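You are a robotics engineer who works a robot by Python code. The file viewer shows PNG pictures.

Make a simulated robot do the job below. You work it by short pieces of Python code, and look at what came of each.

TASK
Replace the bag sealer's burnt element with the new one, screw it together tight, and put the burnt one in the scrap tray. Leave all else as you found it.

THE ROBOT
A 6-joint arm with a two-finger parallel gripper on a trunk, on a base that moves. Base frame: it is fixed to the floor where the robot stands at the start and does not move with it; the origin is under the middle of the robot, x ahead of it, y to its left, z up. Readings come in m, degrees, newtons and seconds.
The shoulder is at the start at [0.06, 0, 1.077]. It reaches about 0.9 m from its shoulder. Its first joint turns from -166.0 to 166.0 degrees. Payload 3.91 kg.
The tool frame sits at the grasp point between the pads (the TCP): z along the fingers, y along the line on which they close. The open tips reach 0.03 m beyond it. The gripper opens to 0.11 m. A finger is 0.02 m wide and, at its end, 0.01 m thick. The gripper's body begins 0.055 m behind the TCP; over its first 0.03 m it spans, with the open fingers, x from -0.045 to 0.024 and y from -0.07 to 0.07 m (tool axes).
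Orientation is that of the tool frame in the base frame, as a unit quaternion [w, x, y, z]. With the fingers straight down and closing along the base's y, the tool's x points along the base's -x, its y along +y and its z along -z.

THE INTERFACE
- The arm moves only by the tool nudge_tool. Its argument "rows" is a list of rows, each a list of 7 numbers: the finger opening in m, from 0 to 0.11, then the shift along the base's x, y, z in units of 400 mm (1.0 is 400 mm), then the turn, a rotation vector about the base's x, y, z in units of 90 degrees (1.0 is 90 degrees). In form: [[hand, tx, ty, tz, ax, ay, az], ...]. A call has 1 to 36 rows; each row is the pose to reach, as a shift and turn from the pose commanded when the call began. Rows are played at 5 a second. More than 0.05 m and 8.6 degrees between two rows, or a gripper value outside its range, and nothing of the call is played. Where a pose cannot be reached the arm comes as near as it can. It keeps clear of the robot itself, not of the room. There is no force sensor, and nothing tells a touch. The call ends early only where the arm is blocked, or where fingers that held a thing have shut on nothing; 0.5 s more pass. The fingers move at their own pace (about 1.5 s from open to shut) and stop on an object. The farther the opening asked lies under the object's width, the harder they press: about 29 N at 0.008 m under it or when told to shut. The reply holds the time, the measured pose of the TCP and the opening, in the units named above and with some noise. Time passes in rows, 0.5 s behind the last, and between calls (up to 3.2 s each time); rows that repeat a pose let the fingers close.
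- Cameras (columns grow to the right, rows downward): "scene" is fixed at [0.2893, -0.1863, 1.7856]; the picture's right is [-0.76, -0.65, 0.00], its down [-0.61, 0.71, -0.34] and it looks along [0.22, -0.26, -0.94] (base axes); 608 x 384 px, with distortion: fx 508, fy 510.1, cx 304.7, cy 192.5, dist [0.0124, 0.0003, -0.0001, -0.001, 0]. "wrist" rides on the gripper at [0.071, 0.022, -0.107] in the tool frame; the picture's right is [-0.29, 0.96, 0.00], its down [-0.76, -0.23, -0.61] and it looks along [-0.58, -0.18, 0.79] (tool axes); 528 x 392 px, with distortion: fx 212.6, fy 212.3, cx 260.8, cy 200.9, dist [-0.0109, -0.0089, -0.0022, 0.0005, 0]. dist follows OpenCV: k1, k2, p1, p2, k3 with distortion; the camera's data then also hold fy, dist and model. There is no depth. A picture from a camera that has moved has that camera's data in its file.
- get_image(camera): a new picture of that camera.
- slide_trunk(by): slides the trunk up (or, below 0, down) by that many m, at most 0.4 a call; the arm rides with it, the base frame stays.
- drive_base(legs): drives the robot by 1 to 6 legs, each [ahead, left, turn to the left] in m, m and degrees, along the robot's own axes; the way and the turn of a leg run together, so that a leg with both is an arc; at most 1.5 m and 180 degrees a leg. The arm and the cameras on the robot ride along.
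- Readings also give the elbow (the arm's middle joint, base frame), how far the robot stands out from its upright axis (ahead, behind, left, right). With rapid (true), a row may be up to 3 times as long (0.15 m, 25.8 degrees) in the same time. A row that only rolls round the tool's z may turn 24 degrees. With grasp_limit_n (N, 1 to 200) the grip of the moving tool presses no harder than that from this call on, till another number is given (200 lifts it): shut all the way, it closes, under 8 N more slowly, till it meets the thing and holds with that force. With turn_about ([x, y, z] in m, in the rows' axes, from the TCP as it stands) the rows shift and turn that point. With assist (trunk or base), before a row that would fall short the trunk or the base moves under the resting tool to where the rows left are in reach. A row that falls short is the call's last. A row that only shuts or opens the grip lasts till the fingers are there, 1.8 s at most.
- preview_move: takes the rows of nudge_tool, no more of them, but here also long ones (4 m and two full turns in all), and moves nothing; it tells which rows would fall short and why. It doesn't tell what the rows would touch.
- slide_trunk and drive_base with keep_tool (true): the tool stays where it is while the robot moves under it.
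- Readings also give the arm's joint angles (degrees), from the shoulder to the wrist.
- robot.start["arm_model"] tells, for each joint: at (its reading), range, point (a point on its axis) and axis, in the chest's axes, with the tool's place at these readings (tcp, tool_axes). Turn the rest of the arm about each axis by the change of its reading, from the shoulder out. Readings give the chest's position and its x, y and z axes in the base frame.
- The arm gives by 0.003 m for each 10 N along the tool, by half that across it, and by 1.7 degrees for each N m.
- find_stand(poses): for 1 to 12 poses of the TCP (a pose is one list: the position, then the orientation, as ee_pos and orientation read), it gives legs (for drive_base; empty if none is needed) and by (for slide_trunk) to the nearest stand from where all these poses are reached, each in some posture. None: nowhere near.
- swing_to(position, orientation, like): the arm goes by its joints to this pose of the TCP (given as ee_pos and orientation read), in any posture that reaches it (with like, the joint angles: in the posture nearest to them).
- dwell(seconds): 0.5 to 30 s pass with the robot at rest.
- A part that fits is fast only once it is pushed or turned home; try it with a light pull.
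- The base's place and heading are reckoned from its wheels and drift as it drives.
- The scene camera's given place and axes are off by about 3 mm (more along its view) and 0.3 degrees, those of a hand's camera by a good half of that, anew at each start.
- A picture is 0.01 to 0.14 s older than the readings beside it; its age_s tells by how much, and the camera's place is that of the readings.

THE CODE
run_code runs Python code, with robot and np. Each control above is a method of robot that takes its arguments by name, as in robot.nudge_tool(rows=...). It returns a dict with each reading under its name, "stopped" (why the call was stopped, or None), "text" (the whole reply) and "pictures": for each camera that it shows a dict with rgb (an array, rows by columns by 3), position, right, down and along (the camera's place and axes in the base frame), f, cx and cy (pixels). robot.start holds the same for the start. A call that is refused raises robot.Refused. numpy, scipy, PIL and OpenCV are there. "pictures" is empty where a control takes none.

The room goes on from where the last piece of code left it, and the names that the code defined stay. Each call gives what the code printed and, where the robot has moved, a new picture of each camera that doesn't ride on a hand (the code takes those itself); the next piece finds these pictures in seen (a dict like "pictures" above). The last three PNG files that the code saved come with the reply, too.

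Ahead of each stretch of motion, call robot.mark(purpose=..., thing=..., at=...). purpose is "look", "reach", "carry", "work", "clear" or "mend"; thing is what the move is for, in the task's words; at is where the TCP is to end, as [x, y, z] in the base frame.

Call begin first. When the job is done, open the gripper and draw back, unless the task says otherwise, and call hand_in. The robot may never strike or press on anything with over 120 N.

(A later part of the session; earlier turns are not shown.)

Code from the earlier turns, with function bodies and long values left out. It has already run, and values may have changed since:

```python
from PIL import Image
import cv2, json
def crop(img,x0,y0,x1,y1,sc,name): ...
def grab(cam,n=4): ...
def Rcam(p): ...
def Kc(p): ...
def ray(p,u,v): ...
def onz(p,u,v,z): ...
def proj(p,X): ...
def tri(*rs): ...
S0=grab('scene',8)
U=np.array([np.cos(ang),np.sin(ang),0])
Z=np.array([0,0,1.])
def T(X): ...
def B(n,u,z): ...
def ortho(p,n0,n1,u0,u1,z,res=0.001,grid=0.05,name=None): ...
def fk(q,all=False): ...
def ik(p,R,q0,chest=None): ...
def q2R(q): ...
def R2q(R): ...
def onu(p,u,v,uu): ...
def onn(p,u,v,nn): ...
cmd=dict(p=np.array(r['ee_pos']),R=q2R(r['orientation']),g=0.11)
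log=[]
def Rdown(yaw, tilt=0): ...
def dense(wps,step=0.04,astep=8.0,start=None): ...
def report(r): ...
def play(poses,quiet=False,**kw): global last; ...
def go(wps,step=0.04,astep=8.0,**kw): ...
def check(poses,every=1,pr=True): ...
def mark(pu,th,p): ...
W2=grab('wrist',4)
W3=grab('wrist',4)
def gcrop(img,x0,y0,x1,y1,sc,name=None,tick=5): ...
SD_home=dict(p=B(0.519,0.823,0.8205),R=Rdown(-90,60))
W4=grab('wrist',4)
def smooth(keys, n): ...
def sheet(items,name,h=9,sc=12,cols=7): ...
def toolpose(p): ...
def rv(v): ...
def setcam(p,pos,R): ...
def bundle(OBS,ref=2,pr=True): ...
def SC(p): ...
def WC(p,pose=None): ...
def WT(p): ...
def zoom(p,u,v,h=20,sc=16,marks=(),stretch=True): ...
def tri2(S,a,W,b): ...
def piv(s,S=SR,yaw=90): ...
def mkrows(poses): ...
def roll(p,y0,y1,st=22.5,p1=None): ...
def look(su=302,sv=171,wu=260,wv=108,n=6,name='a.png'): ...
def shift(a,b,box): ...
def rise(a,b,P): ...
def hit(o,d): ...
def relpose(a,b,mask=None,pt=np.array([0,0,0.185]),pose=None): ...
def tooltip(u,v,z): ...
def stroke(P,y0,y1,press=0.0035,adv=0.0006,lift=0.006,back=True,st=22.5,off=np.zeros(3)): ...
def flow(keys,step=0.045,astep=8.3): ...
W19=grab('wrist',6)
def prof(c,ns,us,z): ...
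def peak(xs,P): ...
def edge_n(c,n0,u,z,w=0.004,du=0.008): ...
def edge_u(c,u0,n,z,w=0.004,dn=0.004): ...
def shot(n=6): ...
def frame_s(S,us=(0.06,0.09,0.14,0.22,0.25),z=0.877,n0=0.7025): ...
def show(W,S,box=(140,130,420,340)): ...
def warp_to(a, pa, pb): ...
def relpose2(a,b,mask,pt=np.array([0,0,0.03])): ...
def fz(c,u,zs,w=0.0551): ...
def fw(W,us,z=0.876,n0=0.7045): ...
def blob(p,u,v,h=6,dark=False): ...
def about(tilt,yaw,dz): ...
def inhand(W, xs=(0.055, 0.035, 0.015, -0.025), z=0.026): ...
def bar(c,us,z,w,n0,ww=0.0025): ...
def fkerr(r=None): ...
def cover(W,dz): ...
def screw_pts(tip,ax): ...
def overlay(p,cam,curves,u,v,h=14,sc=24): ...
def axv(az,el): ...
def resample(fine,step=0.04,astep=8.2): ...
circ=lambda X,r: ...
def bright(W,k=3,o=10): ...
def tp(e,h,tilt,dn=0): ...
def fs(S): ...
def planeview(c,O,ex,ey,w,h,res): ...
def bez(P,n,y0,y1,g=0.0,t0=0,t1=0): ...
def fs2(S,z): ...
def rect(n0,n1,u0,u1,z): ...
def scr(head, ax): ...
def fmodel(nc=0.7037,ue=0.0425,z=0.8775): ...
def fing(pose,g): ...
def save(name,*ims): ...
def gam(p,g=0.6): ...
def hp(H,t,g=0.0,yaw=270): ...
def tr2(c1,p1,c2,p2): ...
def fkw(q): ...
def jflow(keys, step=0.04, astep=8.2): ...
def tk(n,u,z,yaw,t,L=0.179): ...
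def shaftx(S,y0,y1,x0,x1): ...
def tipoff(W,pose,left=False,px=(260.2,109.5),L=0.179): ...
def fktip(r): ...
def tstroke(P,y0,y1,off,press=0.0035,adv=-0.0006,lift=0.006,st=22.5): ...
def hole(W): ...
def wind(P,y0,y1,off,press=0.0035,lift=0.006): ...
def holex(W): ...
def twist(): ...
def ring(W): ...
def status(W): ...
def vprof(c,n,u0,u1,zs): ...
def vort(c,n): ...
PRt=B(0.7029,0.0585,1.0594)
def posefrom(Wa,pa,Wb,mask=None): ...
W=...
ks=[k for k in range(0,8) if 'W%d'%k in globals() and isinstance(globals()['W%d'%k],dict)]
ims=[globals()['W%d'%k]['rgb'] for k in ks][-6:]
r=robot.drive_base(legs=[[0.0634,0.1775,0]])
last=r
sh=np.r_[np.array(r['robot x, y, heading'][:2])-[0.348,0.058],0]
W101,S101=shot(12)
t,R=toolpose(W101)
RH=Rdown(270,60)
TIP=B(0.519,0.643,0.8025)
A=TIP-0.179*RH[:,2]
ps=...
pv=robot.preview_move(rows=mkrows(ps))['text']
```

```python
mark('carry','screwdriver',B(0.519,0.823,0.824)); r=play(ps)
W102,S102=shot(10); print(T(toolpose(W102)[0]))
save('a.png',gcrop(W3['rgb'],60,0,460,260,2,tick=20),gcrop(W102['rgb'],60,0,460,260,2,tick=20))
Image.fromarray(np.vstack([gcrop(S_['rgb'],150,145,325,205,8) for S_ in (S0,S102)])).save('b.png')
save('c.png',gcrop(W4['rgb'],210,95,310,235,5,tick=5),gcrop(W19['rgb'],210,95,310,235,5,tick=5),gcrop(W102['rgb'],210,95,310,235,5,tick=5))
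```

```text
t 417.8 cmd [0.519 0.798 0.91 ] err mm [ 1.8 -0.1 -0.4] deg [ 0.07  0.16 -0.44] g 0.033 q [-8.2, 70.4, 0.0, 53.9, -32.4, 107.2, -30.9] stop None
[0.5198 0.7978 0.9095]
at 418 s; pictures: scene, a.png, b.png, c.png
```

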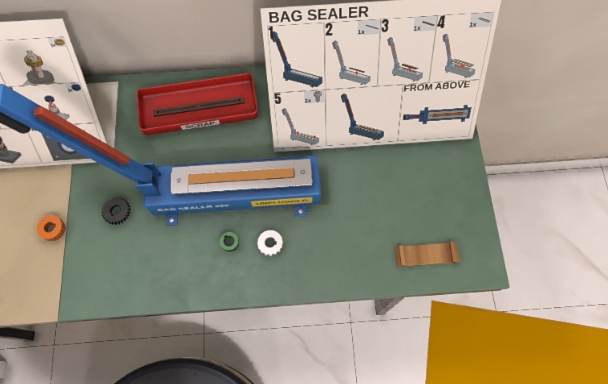

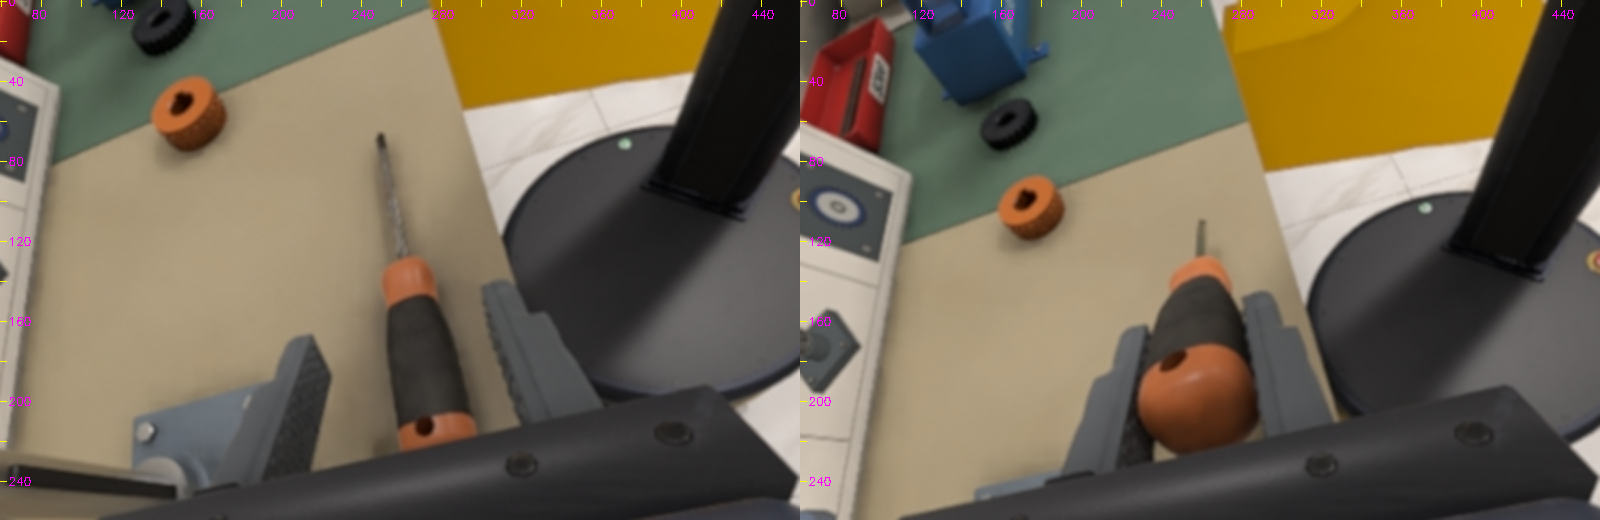

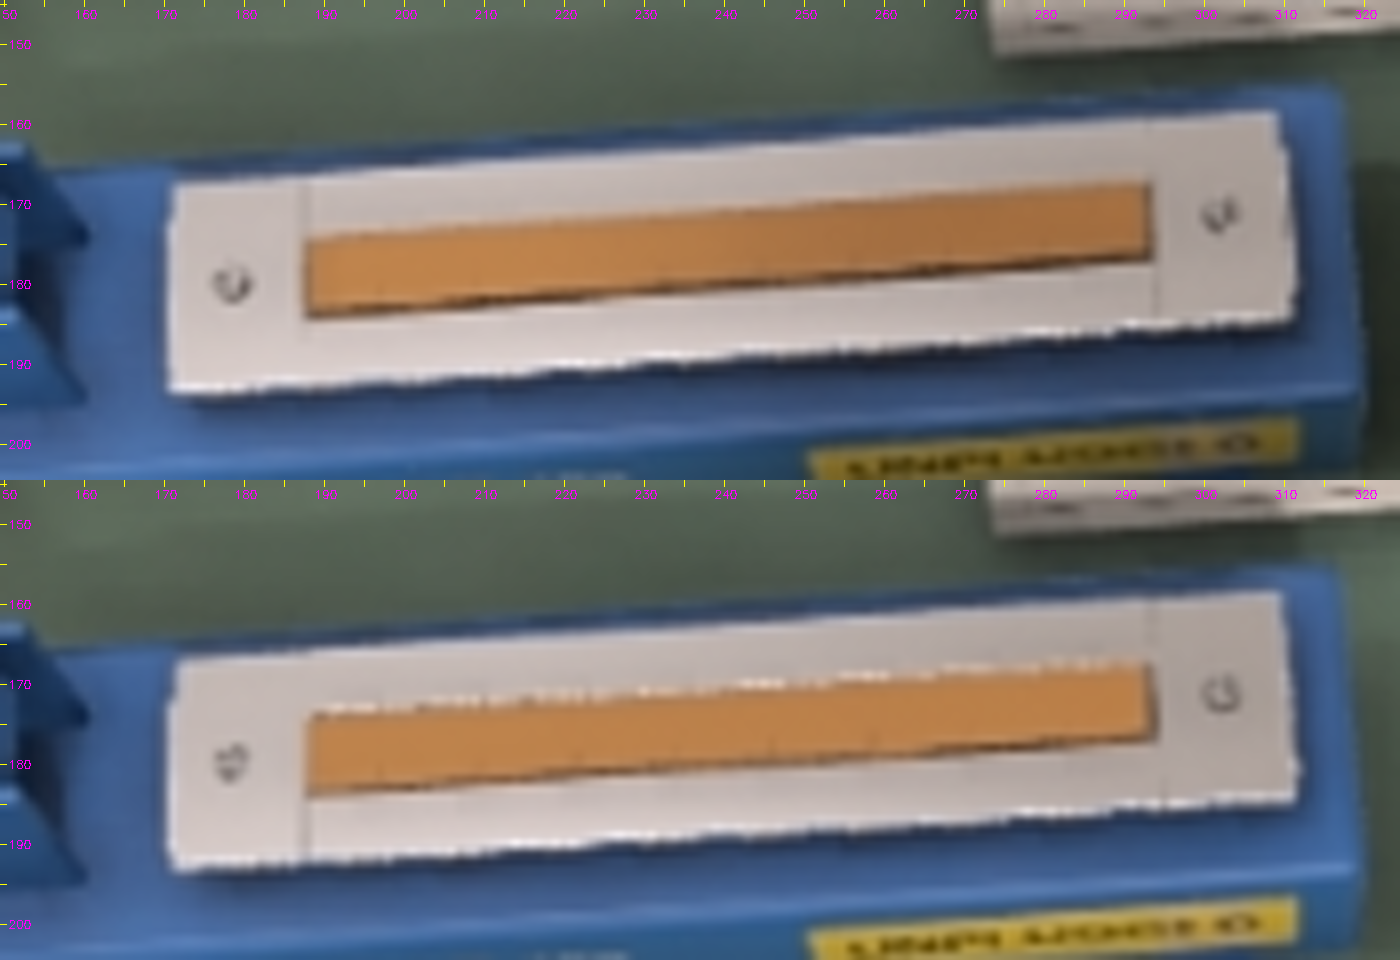

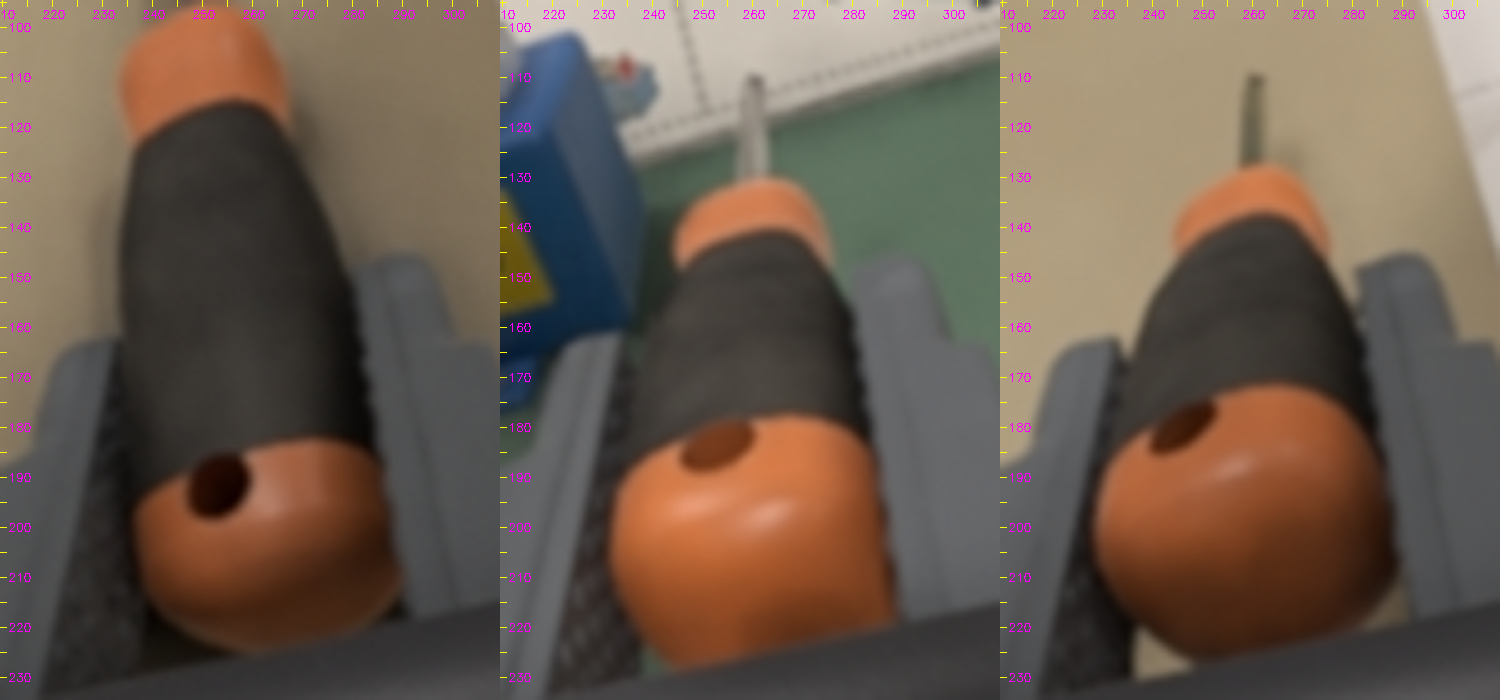

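```python
r=play([(A+0.006*Z,RH,0.0),(A-0.001*Z,RH,0.0)])
ps=[]
for th_,tl in ((26,60),(21,60),(16,60.5),(11.5,61),(8,61.5),(6.2,62)):
    R_=Rdown(270,tl); C=TIP+0.174*(np.cos(np.radians(th_))*U+np.sin(np.radians(th_))*Z); ps.append((C-0.005*R_[:,2],R_,0.0))
print(T(ps[-1][0])); check(ps,9)
r=play(ps,grasp_limit_n=4)
W103,S103=shot(10); print(T(toolpose(W103)[0]))
save('a.png',gcrop(W4['rgb'],100,0,400,260,3,tick=20),gcrop(W103['rgb'],100,0,400,260,3,tick=20))
```

```text
t 418.6 cmd [0.519 0.798 0.891] err mm [1.8 0.4 0.4] deg [ 0.05  0.12 -0.29] g 0.033 q [-8.2, 72.6, 0.0, 53.0, -32.2, 106.0, -30.2] stop None
[0.519  0.8204 0.8236]
0 [ -9.  74.   0.  52. -32. 106. -30.] 0.0 elb [0.368 0.776 1.205] wr [0.519 0.981 0.984]
5 [-10.  84.   0.  42. -32. 108. -29.] 0.0 elb [0.372 0.794 1.142] wr [0.519 1.001 0.92 ]
t 420.3 cmd [0.519  0.8204 0.8236] err mm [-0.7  1.3 -0.3] deg [-0.2   0.05 -0.24] g 0.0319 q [-9.9, 84.4, 0.0, 41.4, -32.2, 108.3, -29.3] stop None
[0.5184 0.8216 0.8253]
at 420 s; pictures: scene, a.png
```

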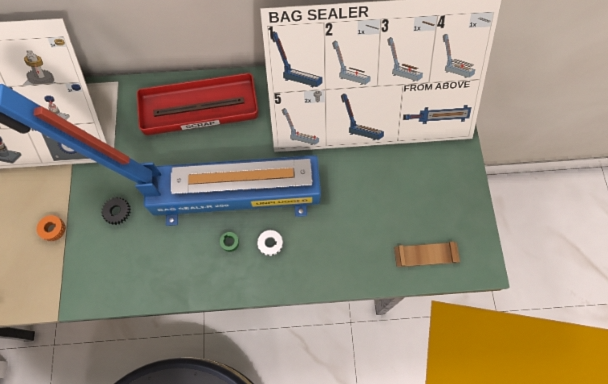

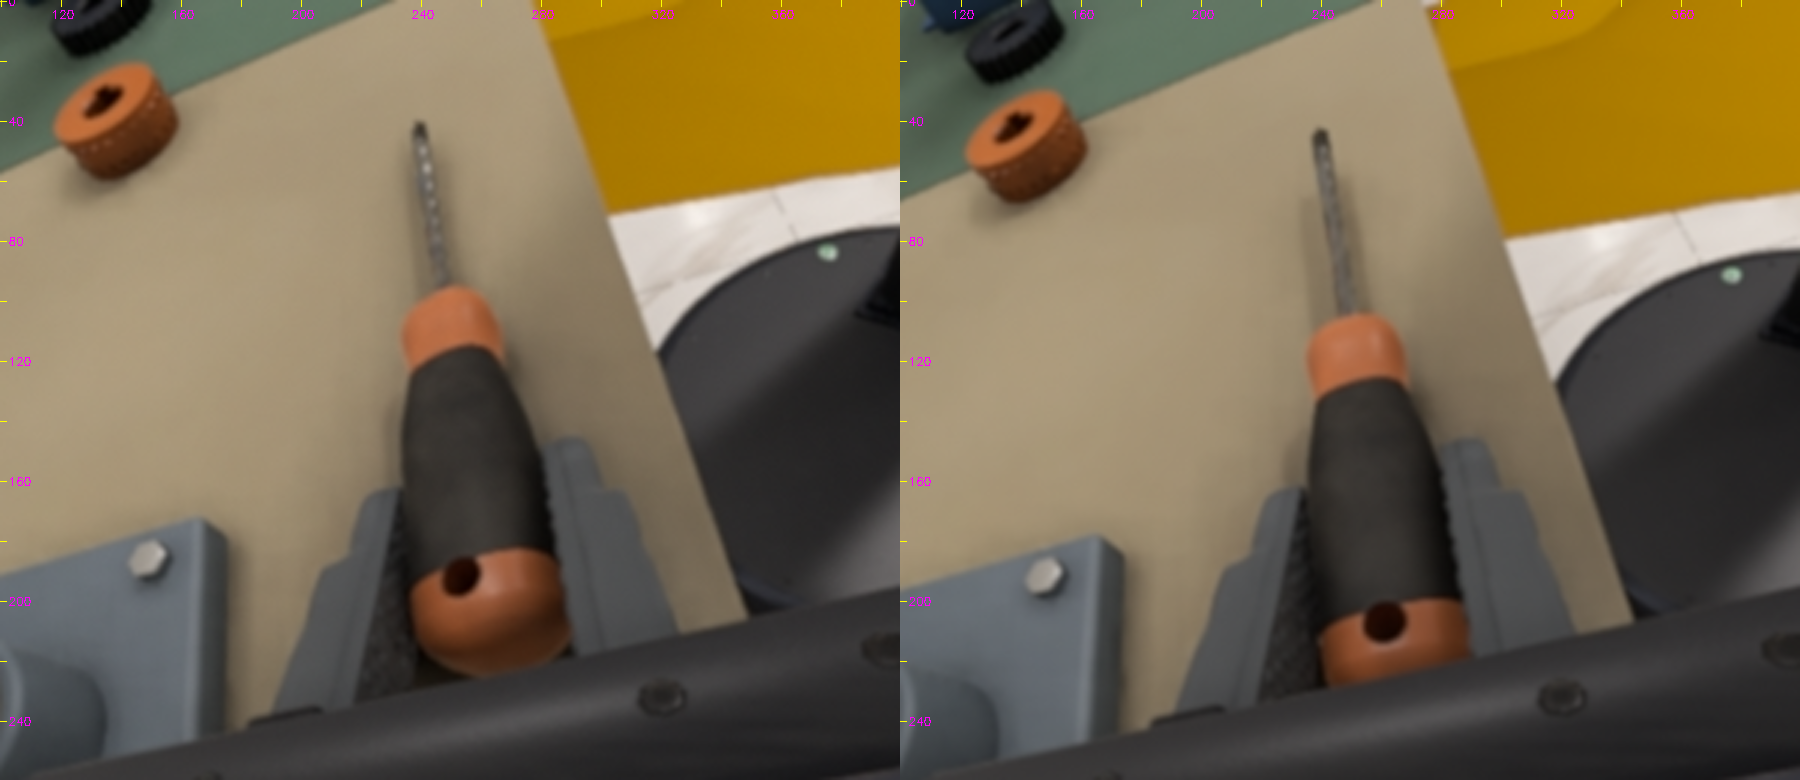

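```python
END=B(0.51,0.80,0.99)
mark('clear','screwdriver',END)
p0=T(cmd['p'])
ps=[(cmd['p'],cmd['R'],0.06)]+flow([(*p0,270,62,0.06),(0.519,0.822,0.875,270,56,0.065),(0.51,0.80,0.99,270,28,0.08)],step=0.04)
check(ps,3); r=play(ps,grasp_limit_n=200)
W104,S104=shot(12)
c=WC(W104); c2=WC(W2)
save('a.png',ortho(c2,0.44,0.72,0.6,0.9,0.812,res=0.0005),ortho(c,0.44,0.72,0.6,0.9,0.812,res=0.0005))
Image.fromarray(np.vstack([cv2.resize(S_['rgb'],None,fx=2,fy=2,interpolation=cv2.INTER_CUBIC) for S_ in (S0,S104)])).save('b.png')
gcrop(W104['rgb'],0,0,528,392,2,'c.png',tick=20)
```

```text
0 [-10.  84.   0.  42. -32. 108. -29.] 0.0 elb [0.372 0.794 1.142] wr [0.519 1.001 0.92 ]
3 [ -7.  61.   0.  60. -25.  96. -32.] 0.0 elb [0.349 0.741 1.281] wr [0.517 0.959 1.086]
5 [ -4.  46.   0.  71. -18.  85. -36.] 0.0 elb [0.323 0.682 1.352] wr [0.51  0.896 1.171]
t 422.4 cmd [0.51 0.8  0.99] err mm [0.2 0.2 0.8] deg [-0.42  0.26 -0.16] g 0.08 q [-4.0, 46.0, 0.0, 71.2, -17.9, 85.3, -35.9] stop None
at 422 s; pictures: scene, a.png, b.png, c.png
```

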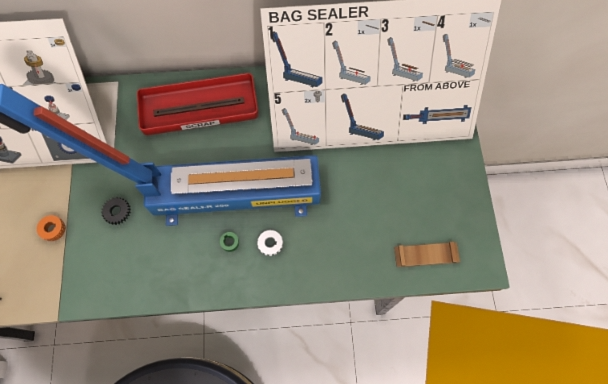

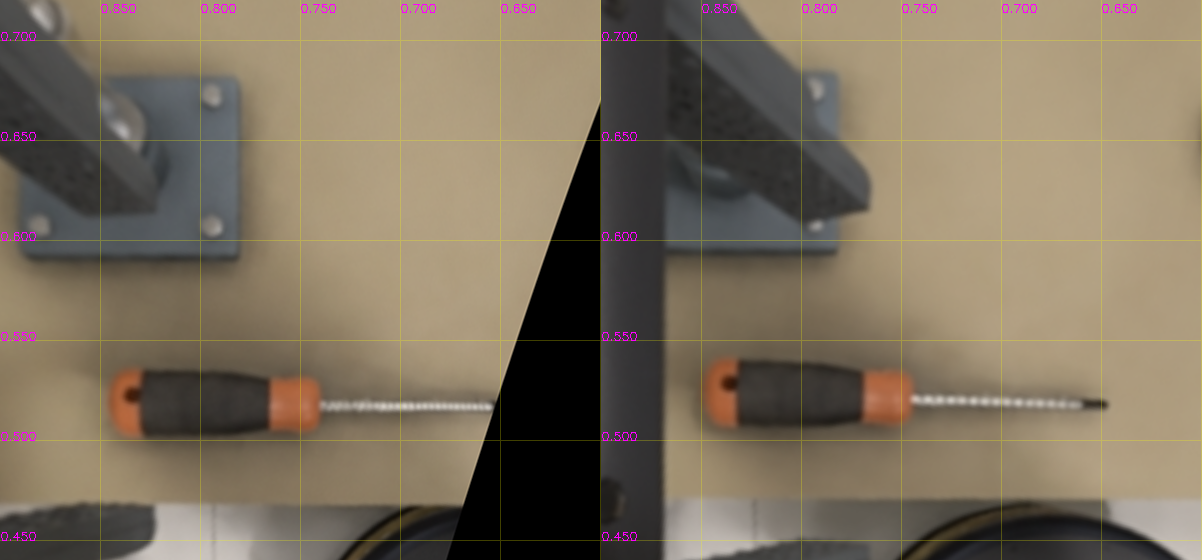

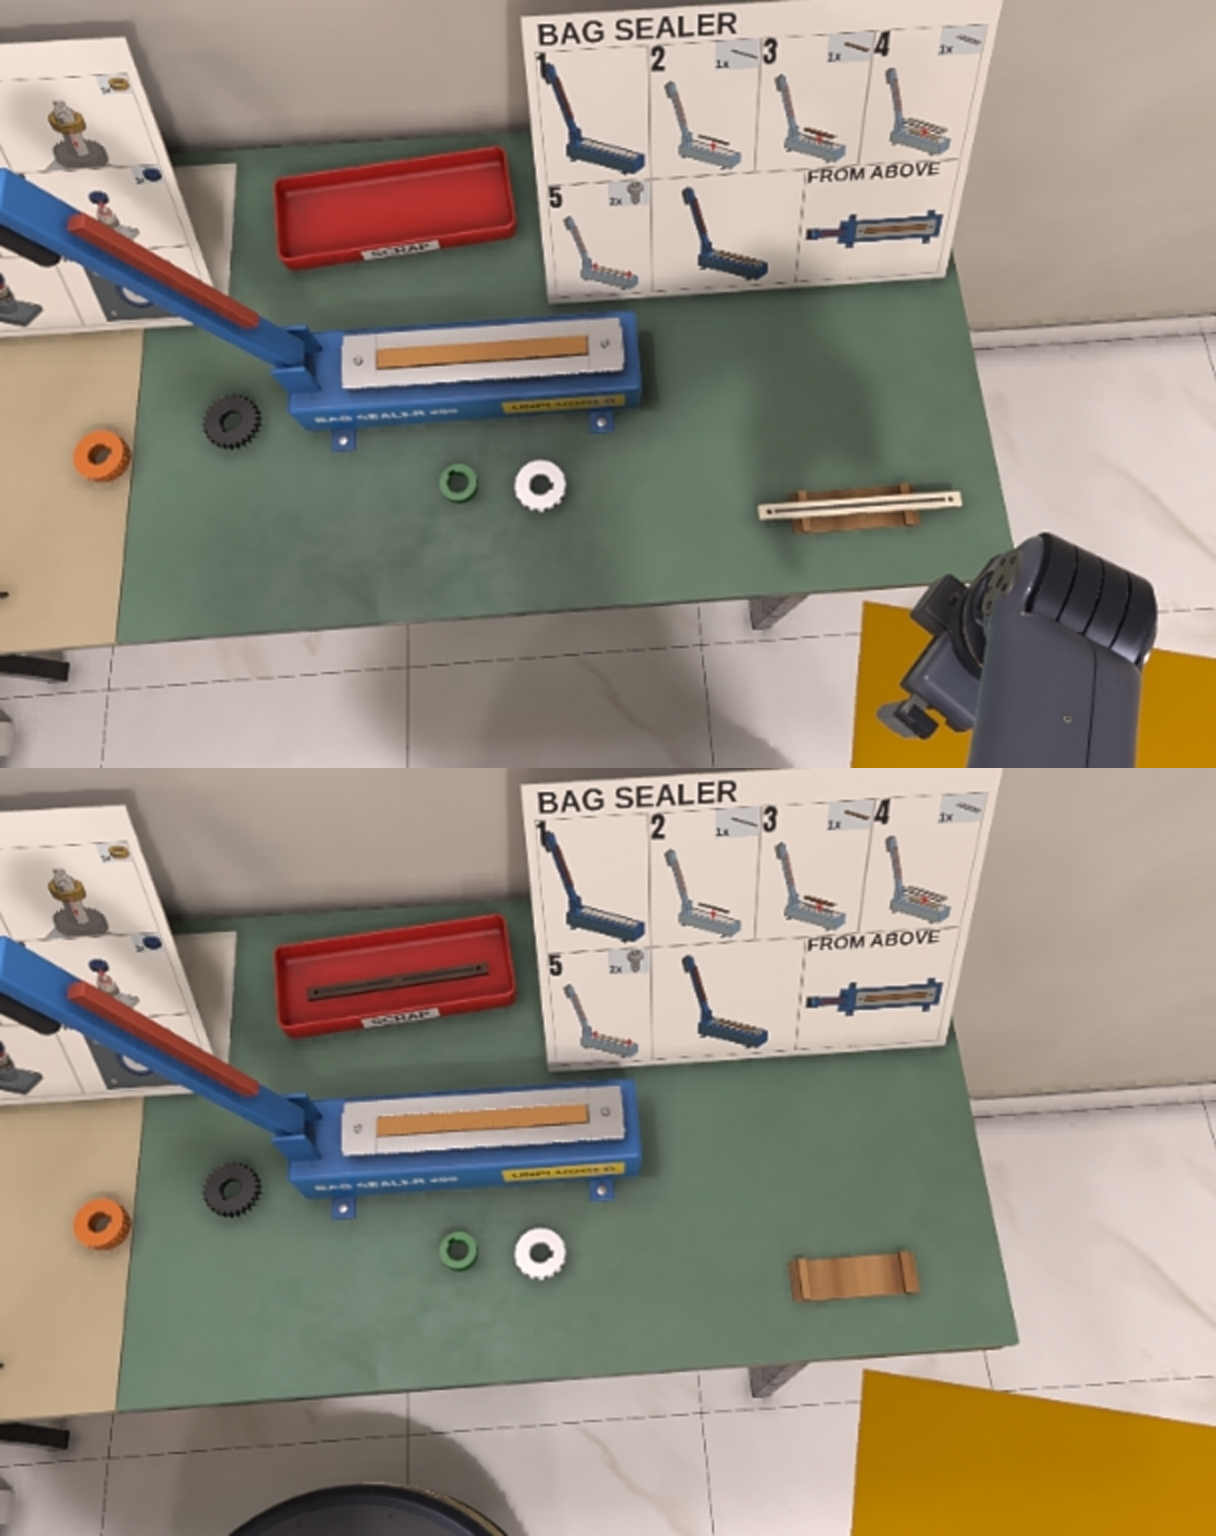

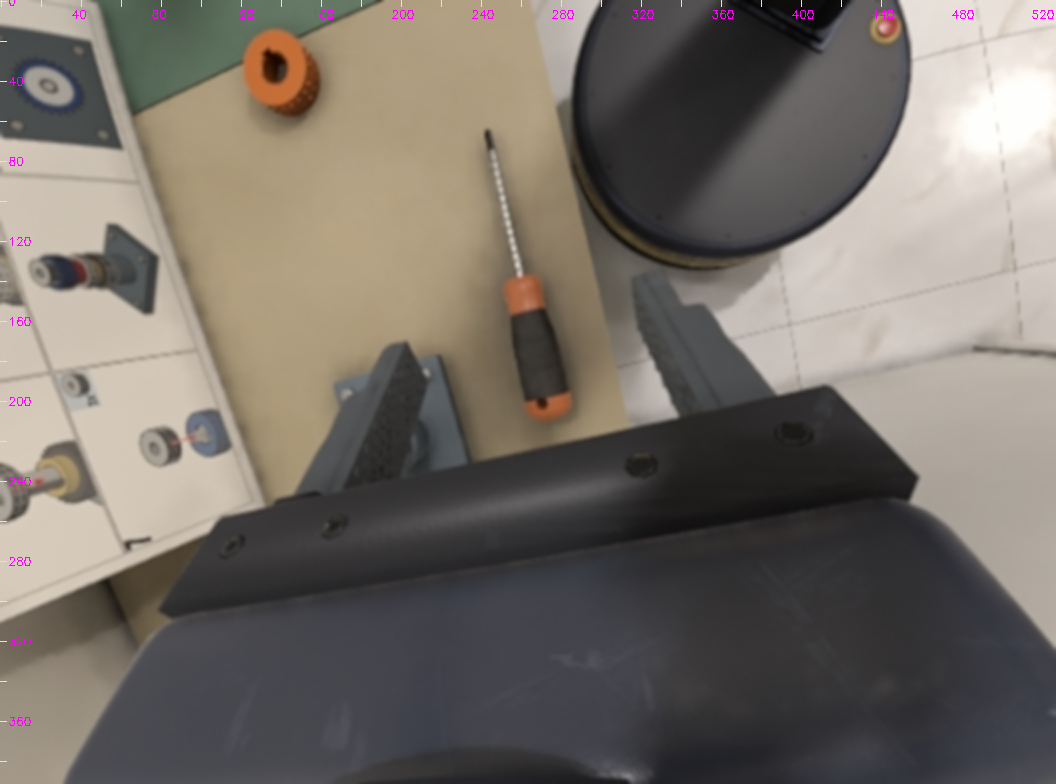

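Request:
hand_in()

```text
Handed in.
```

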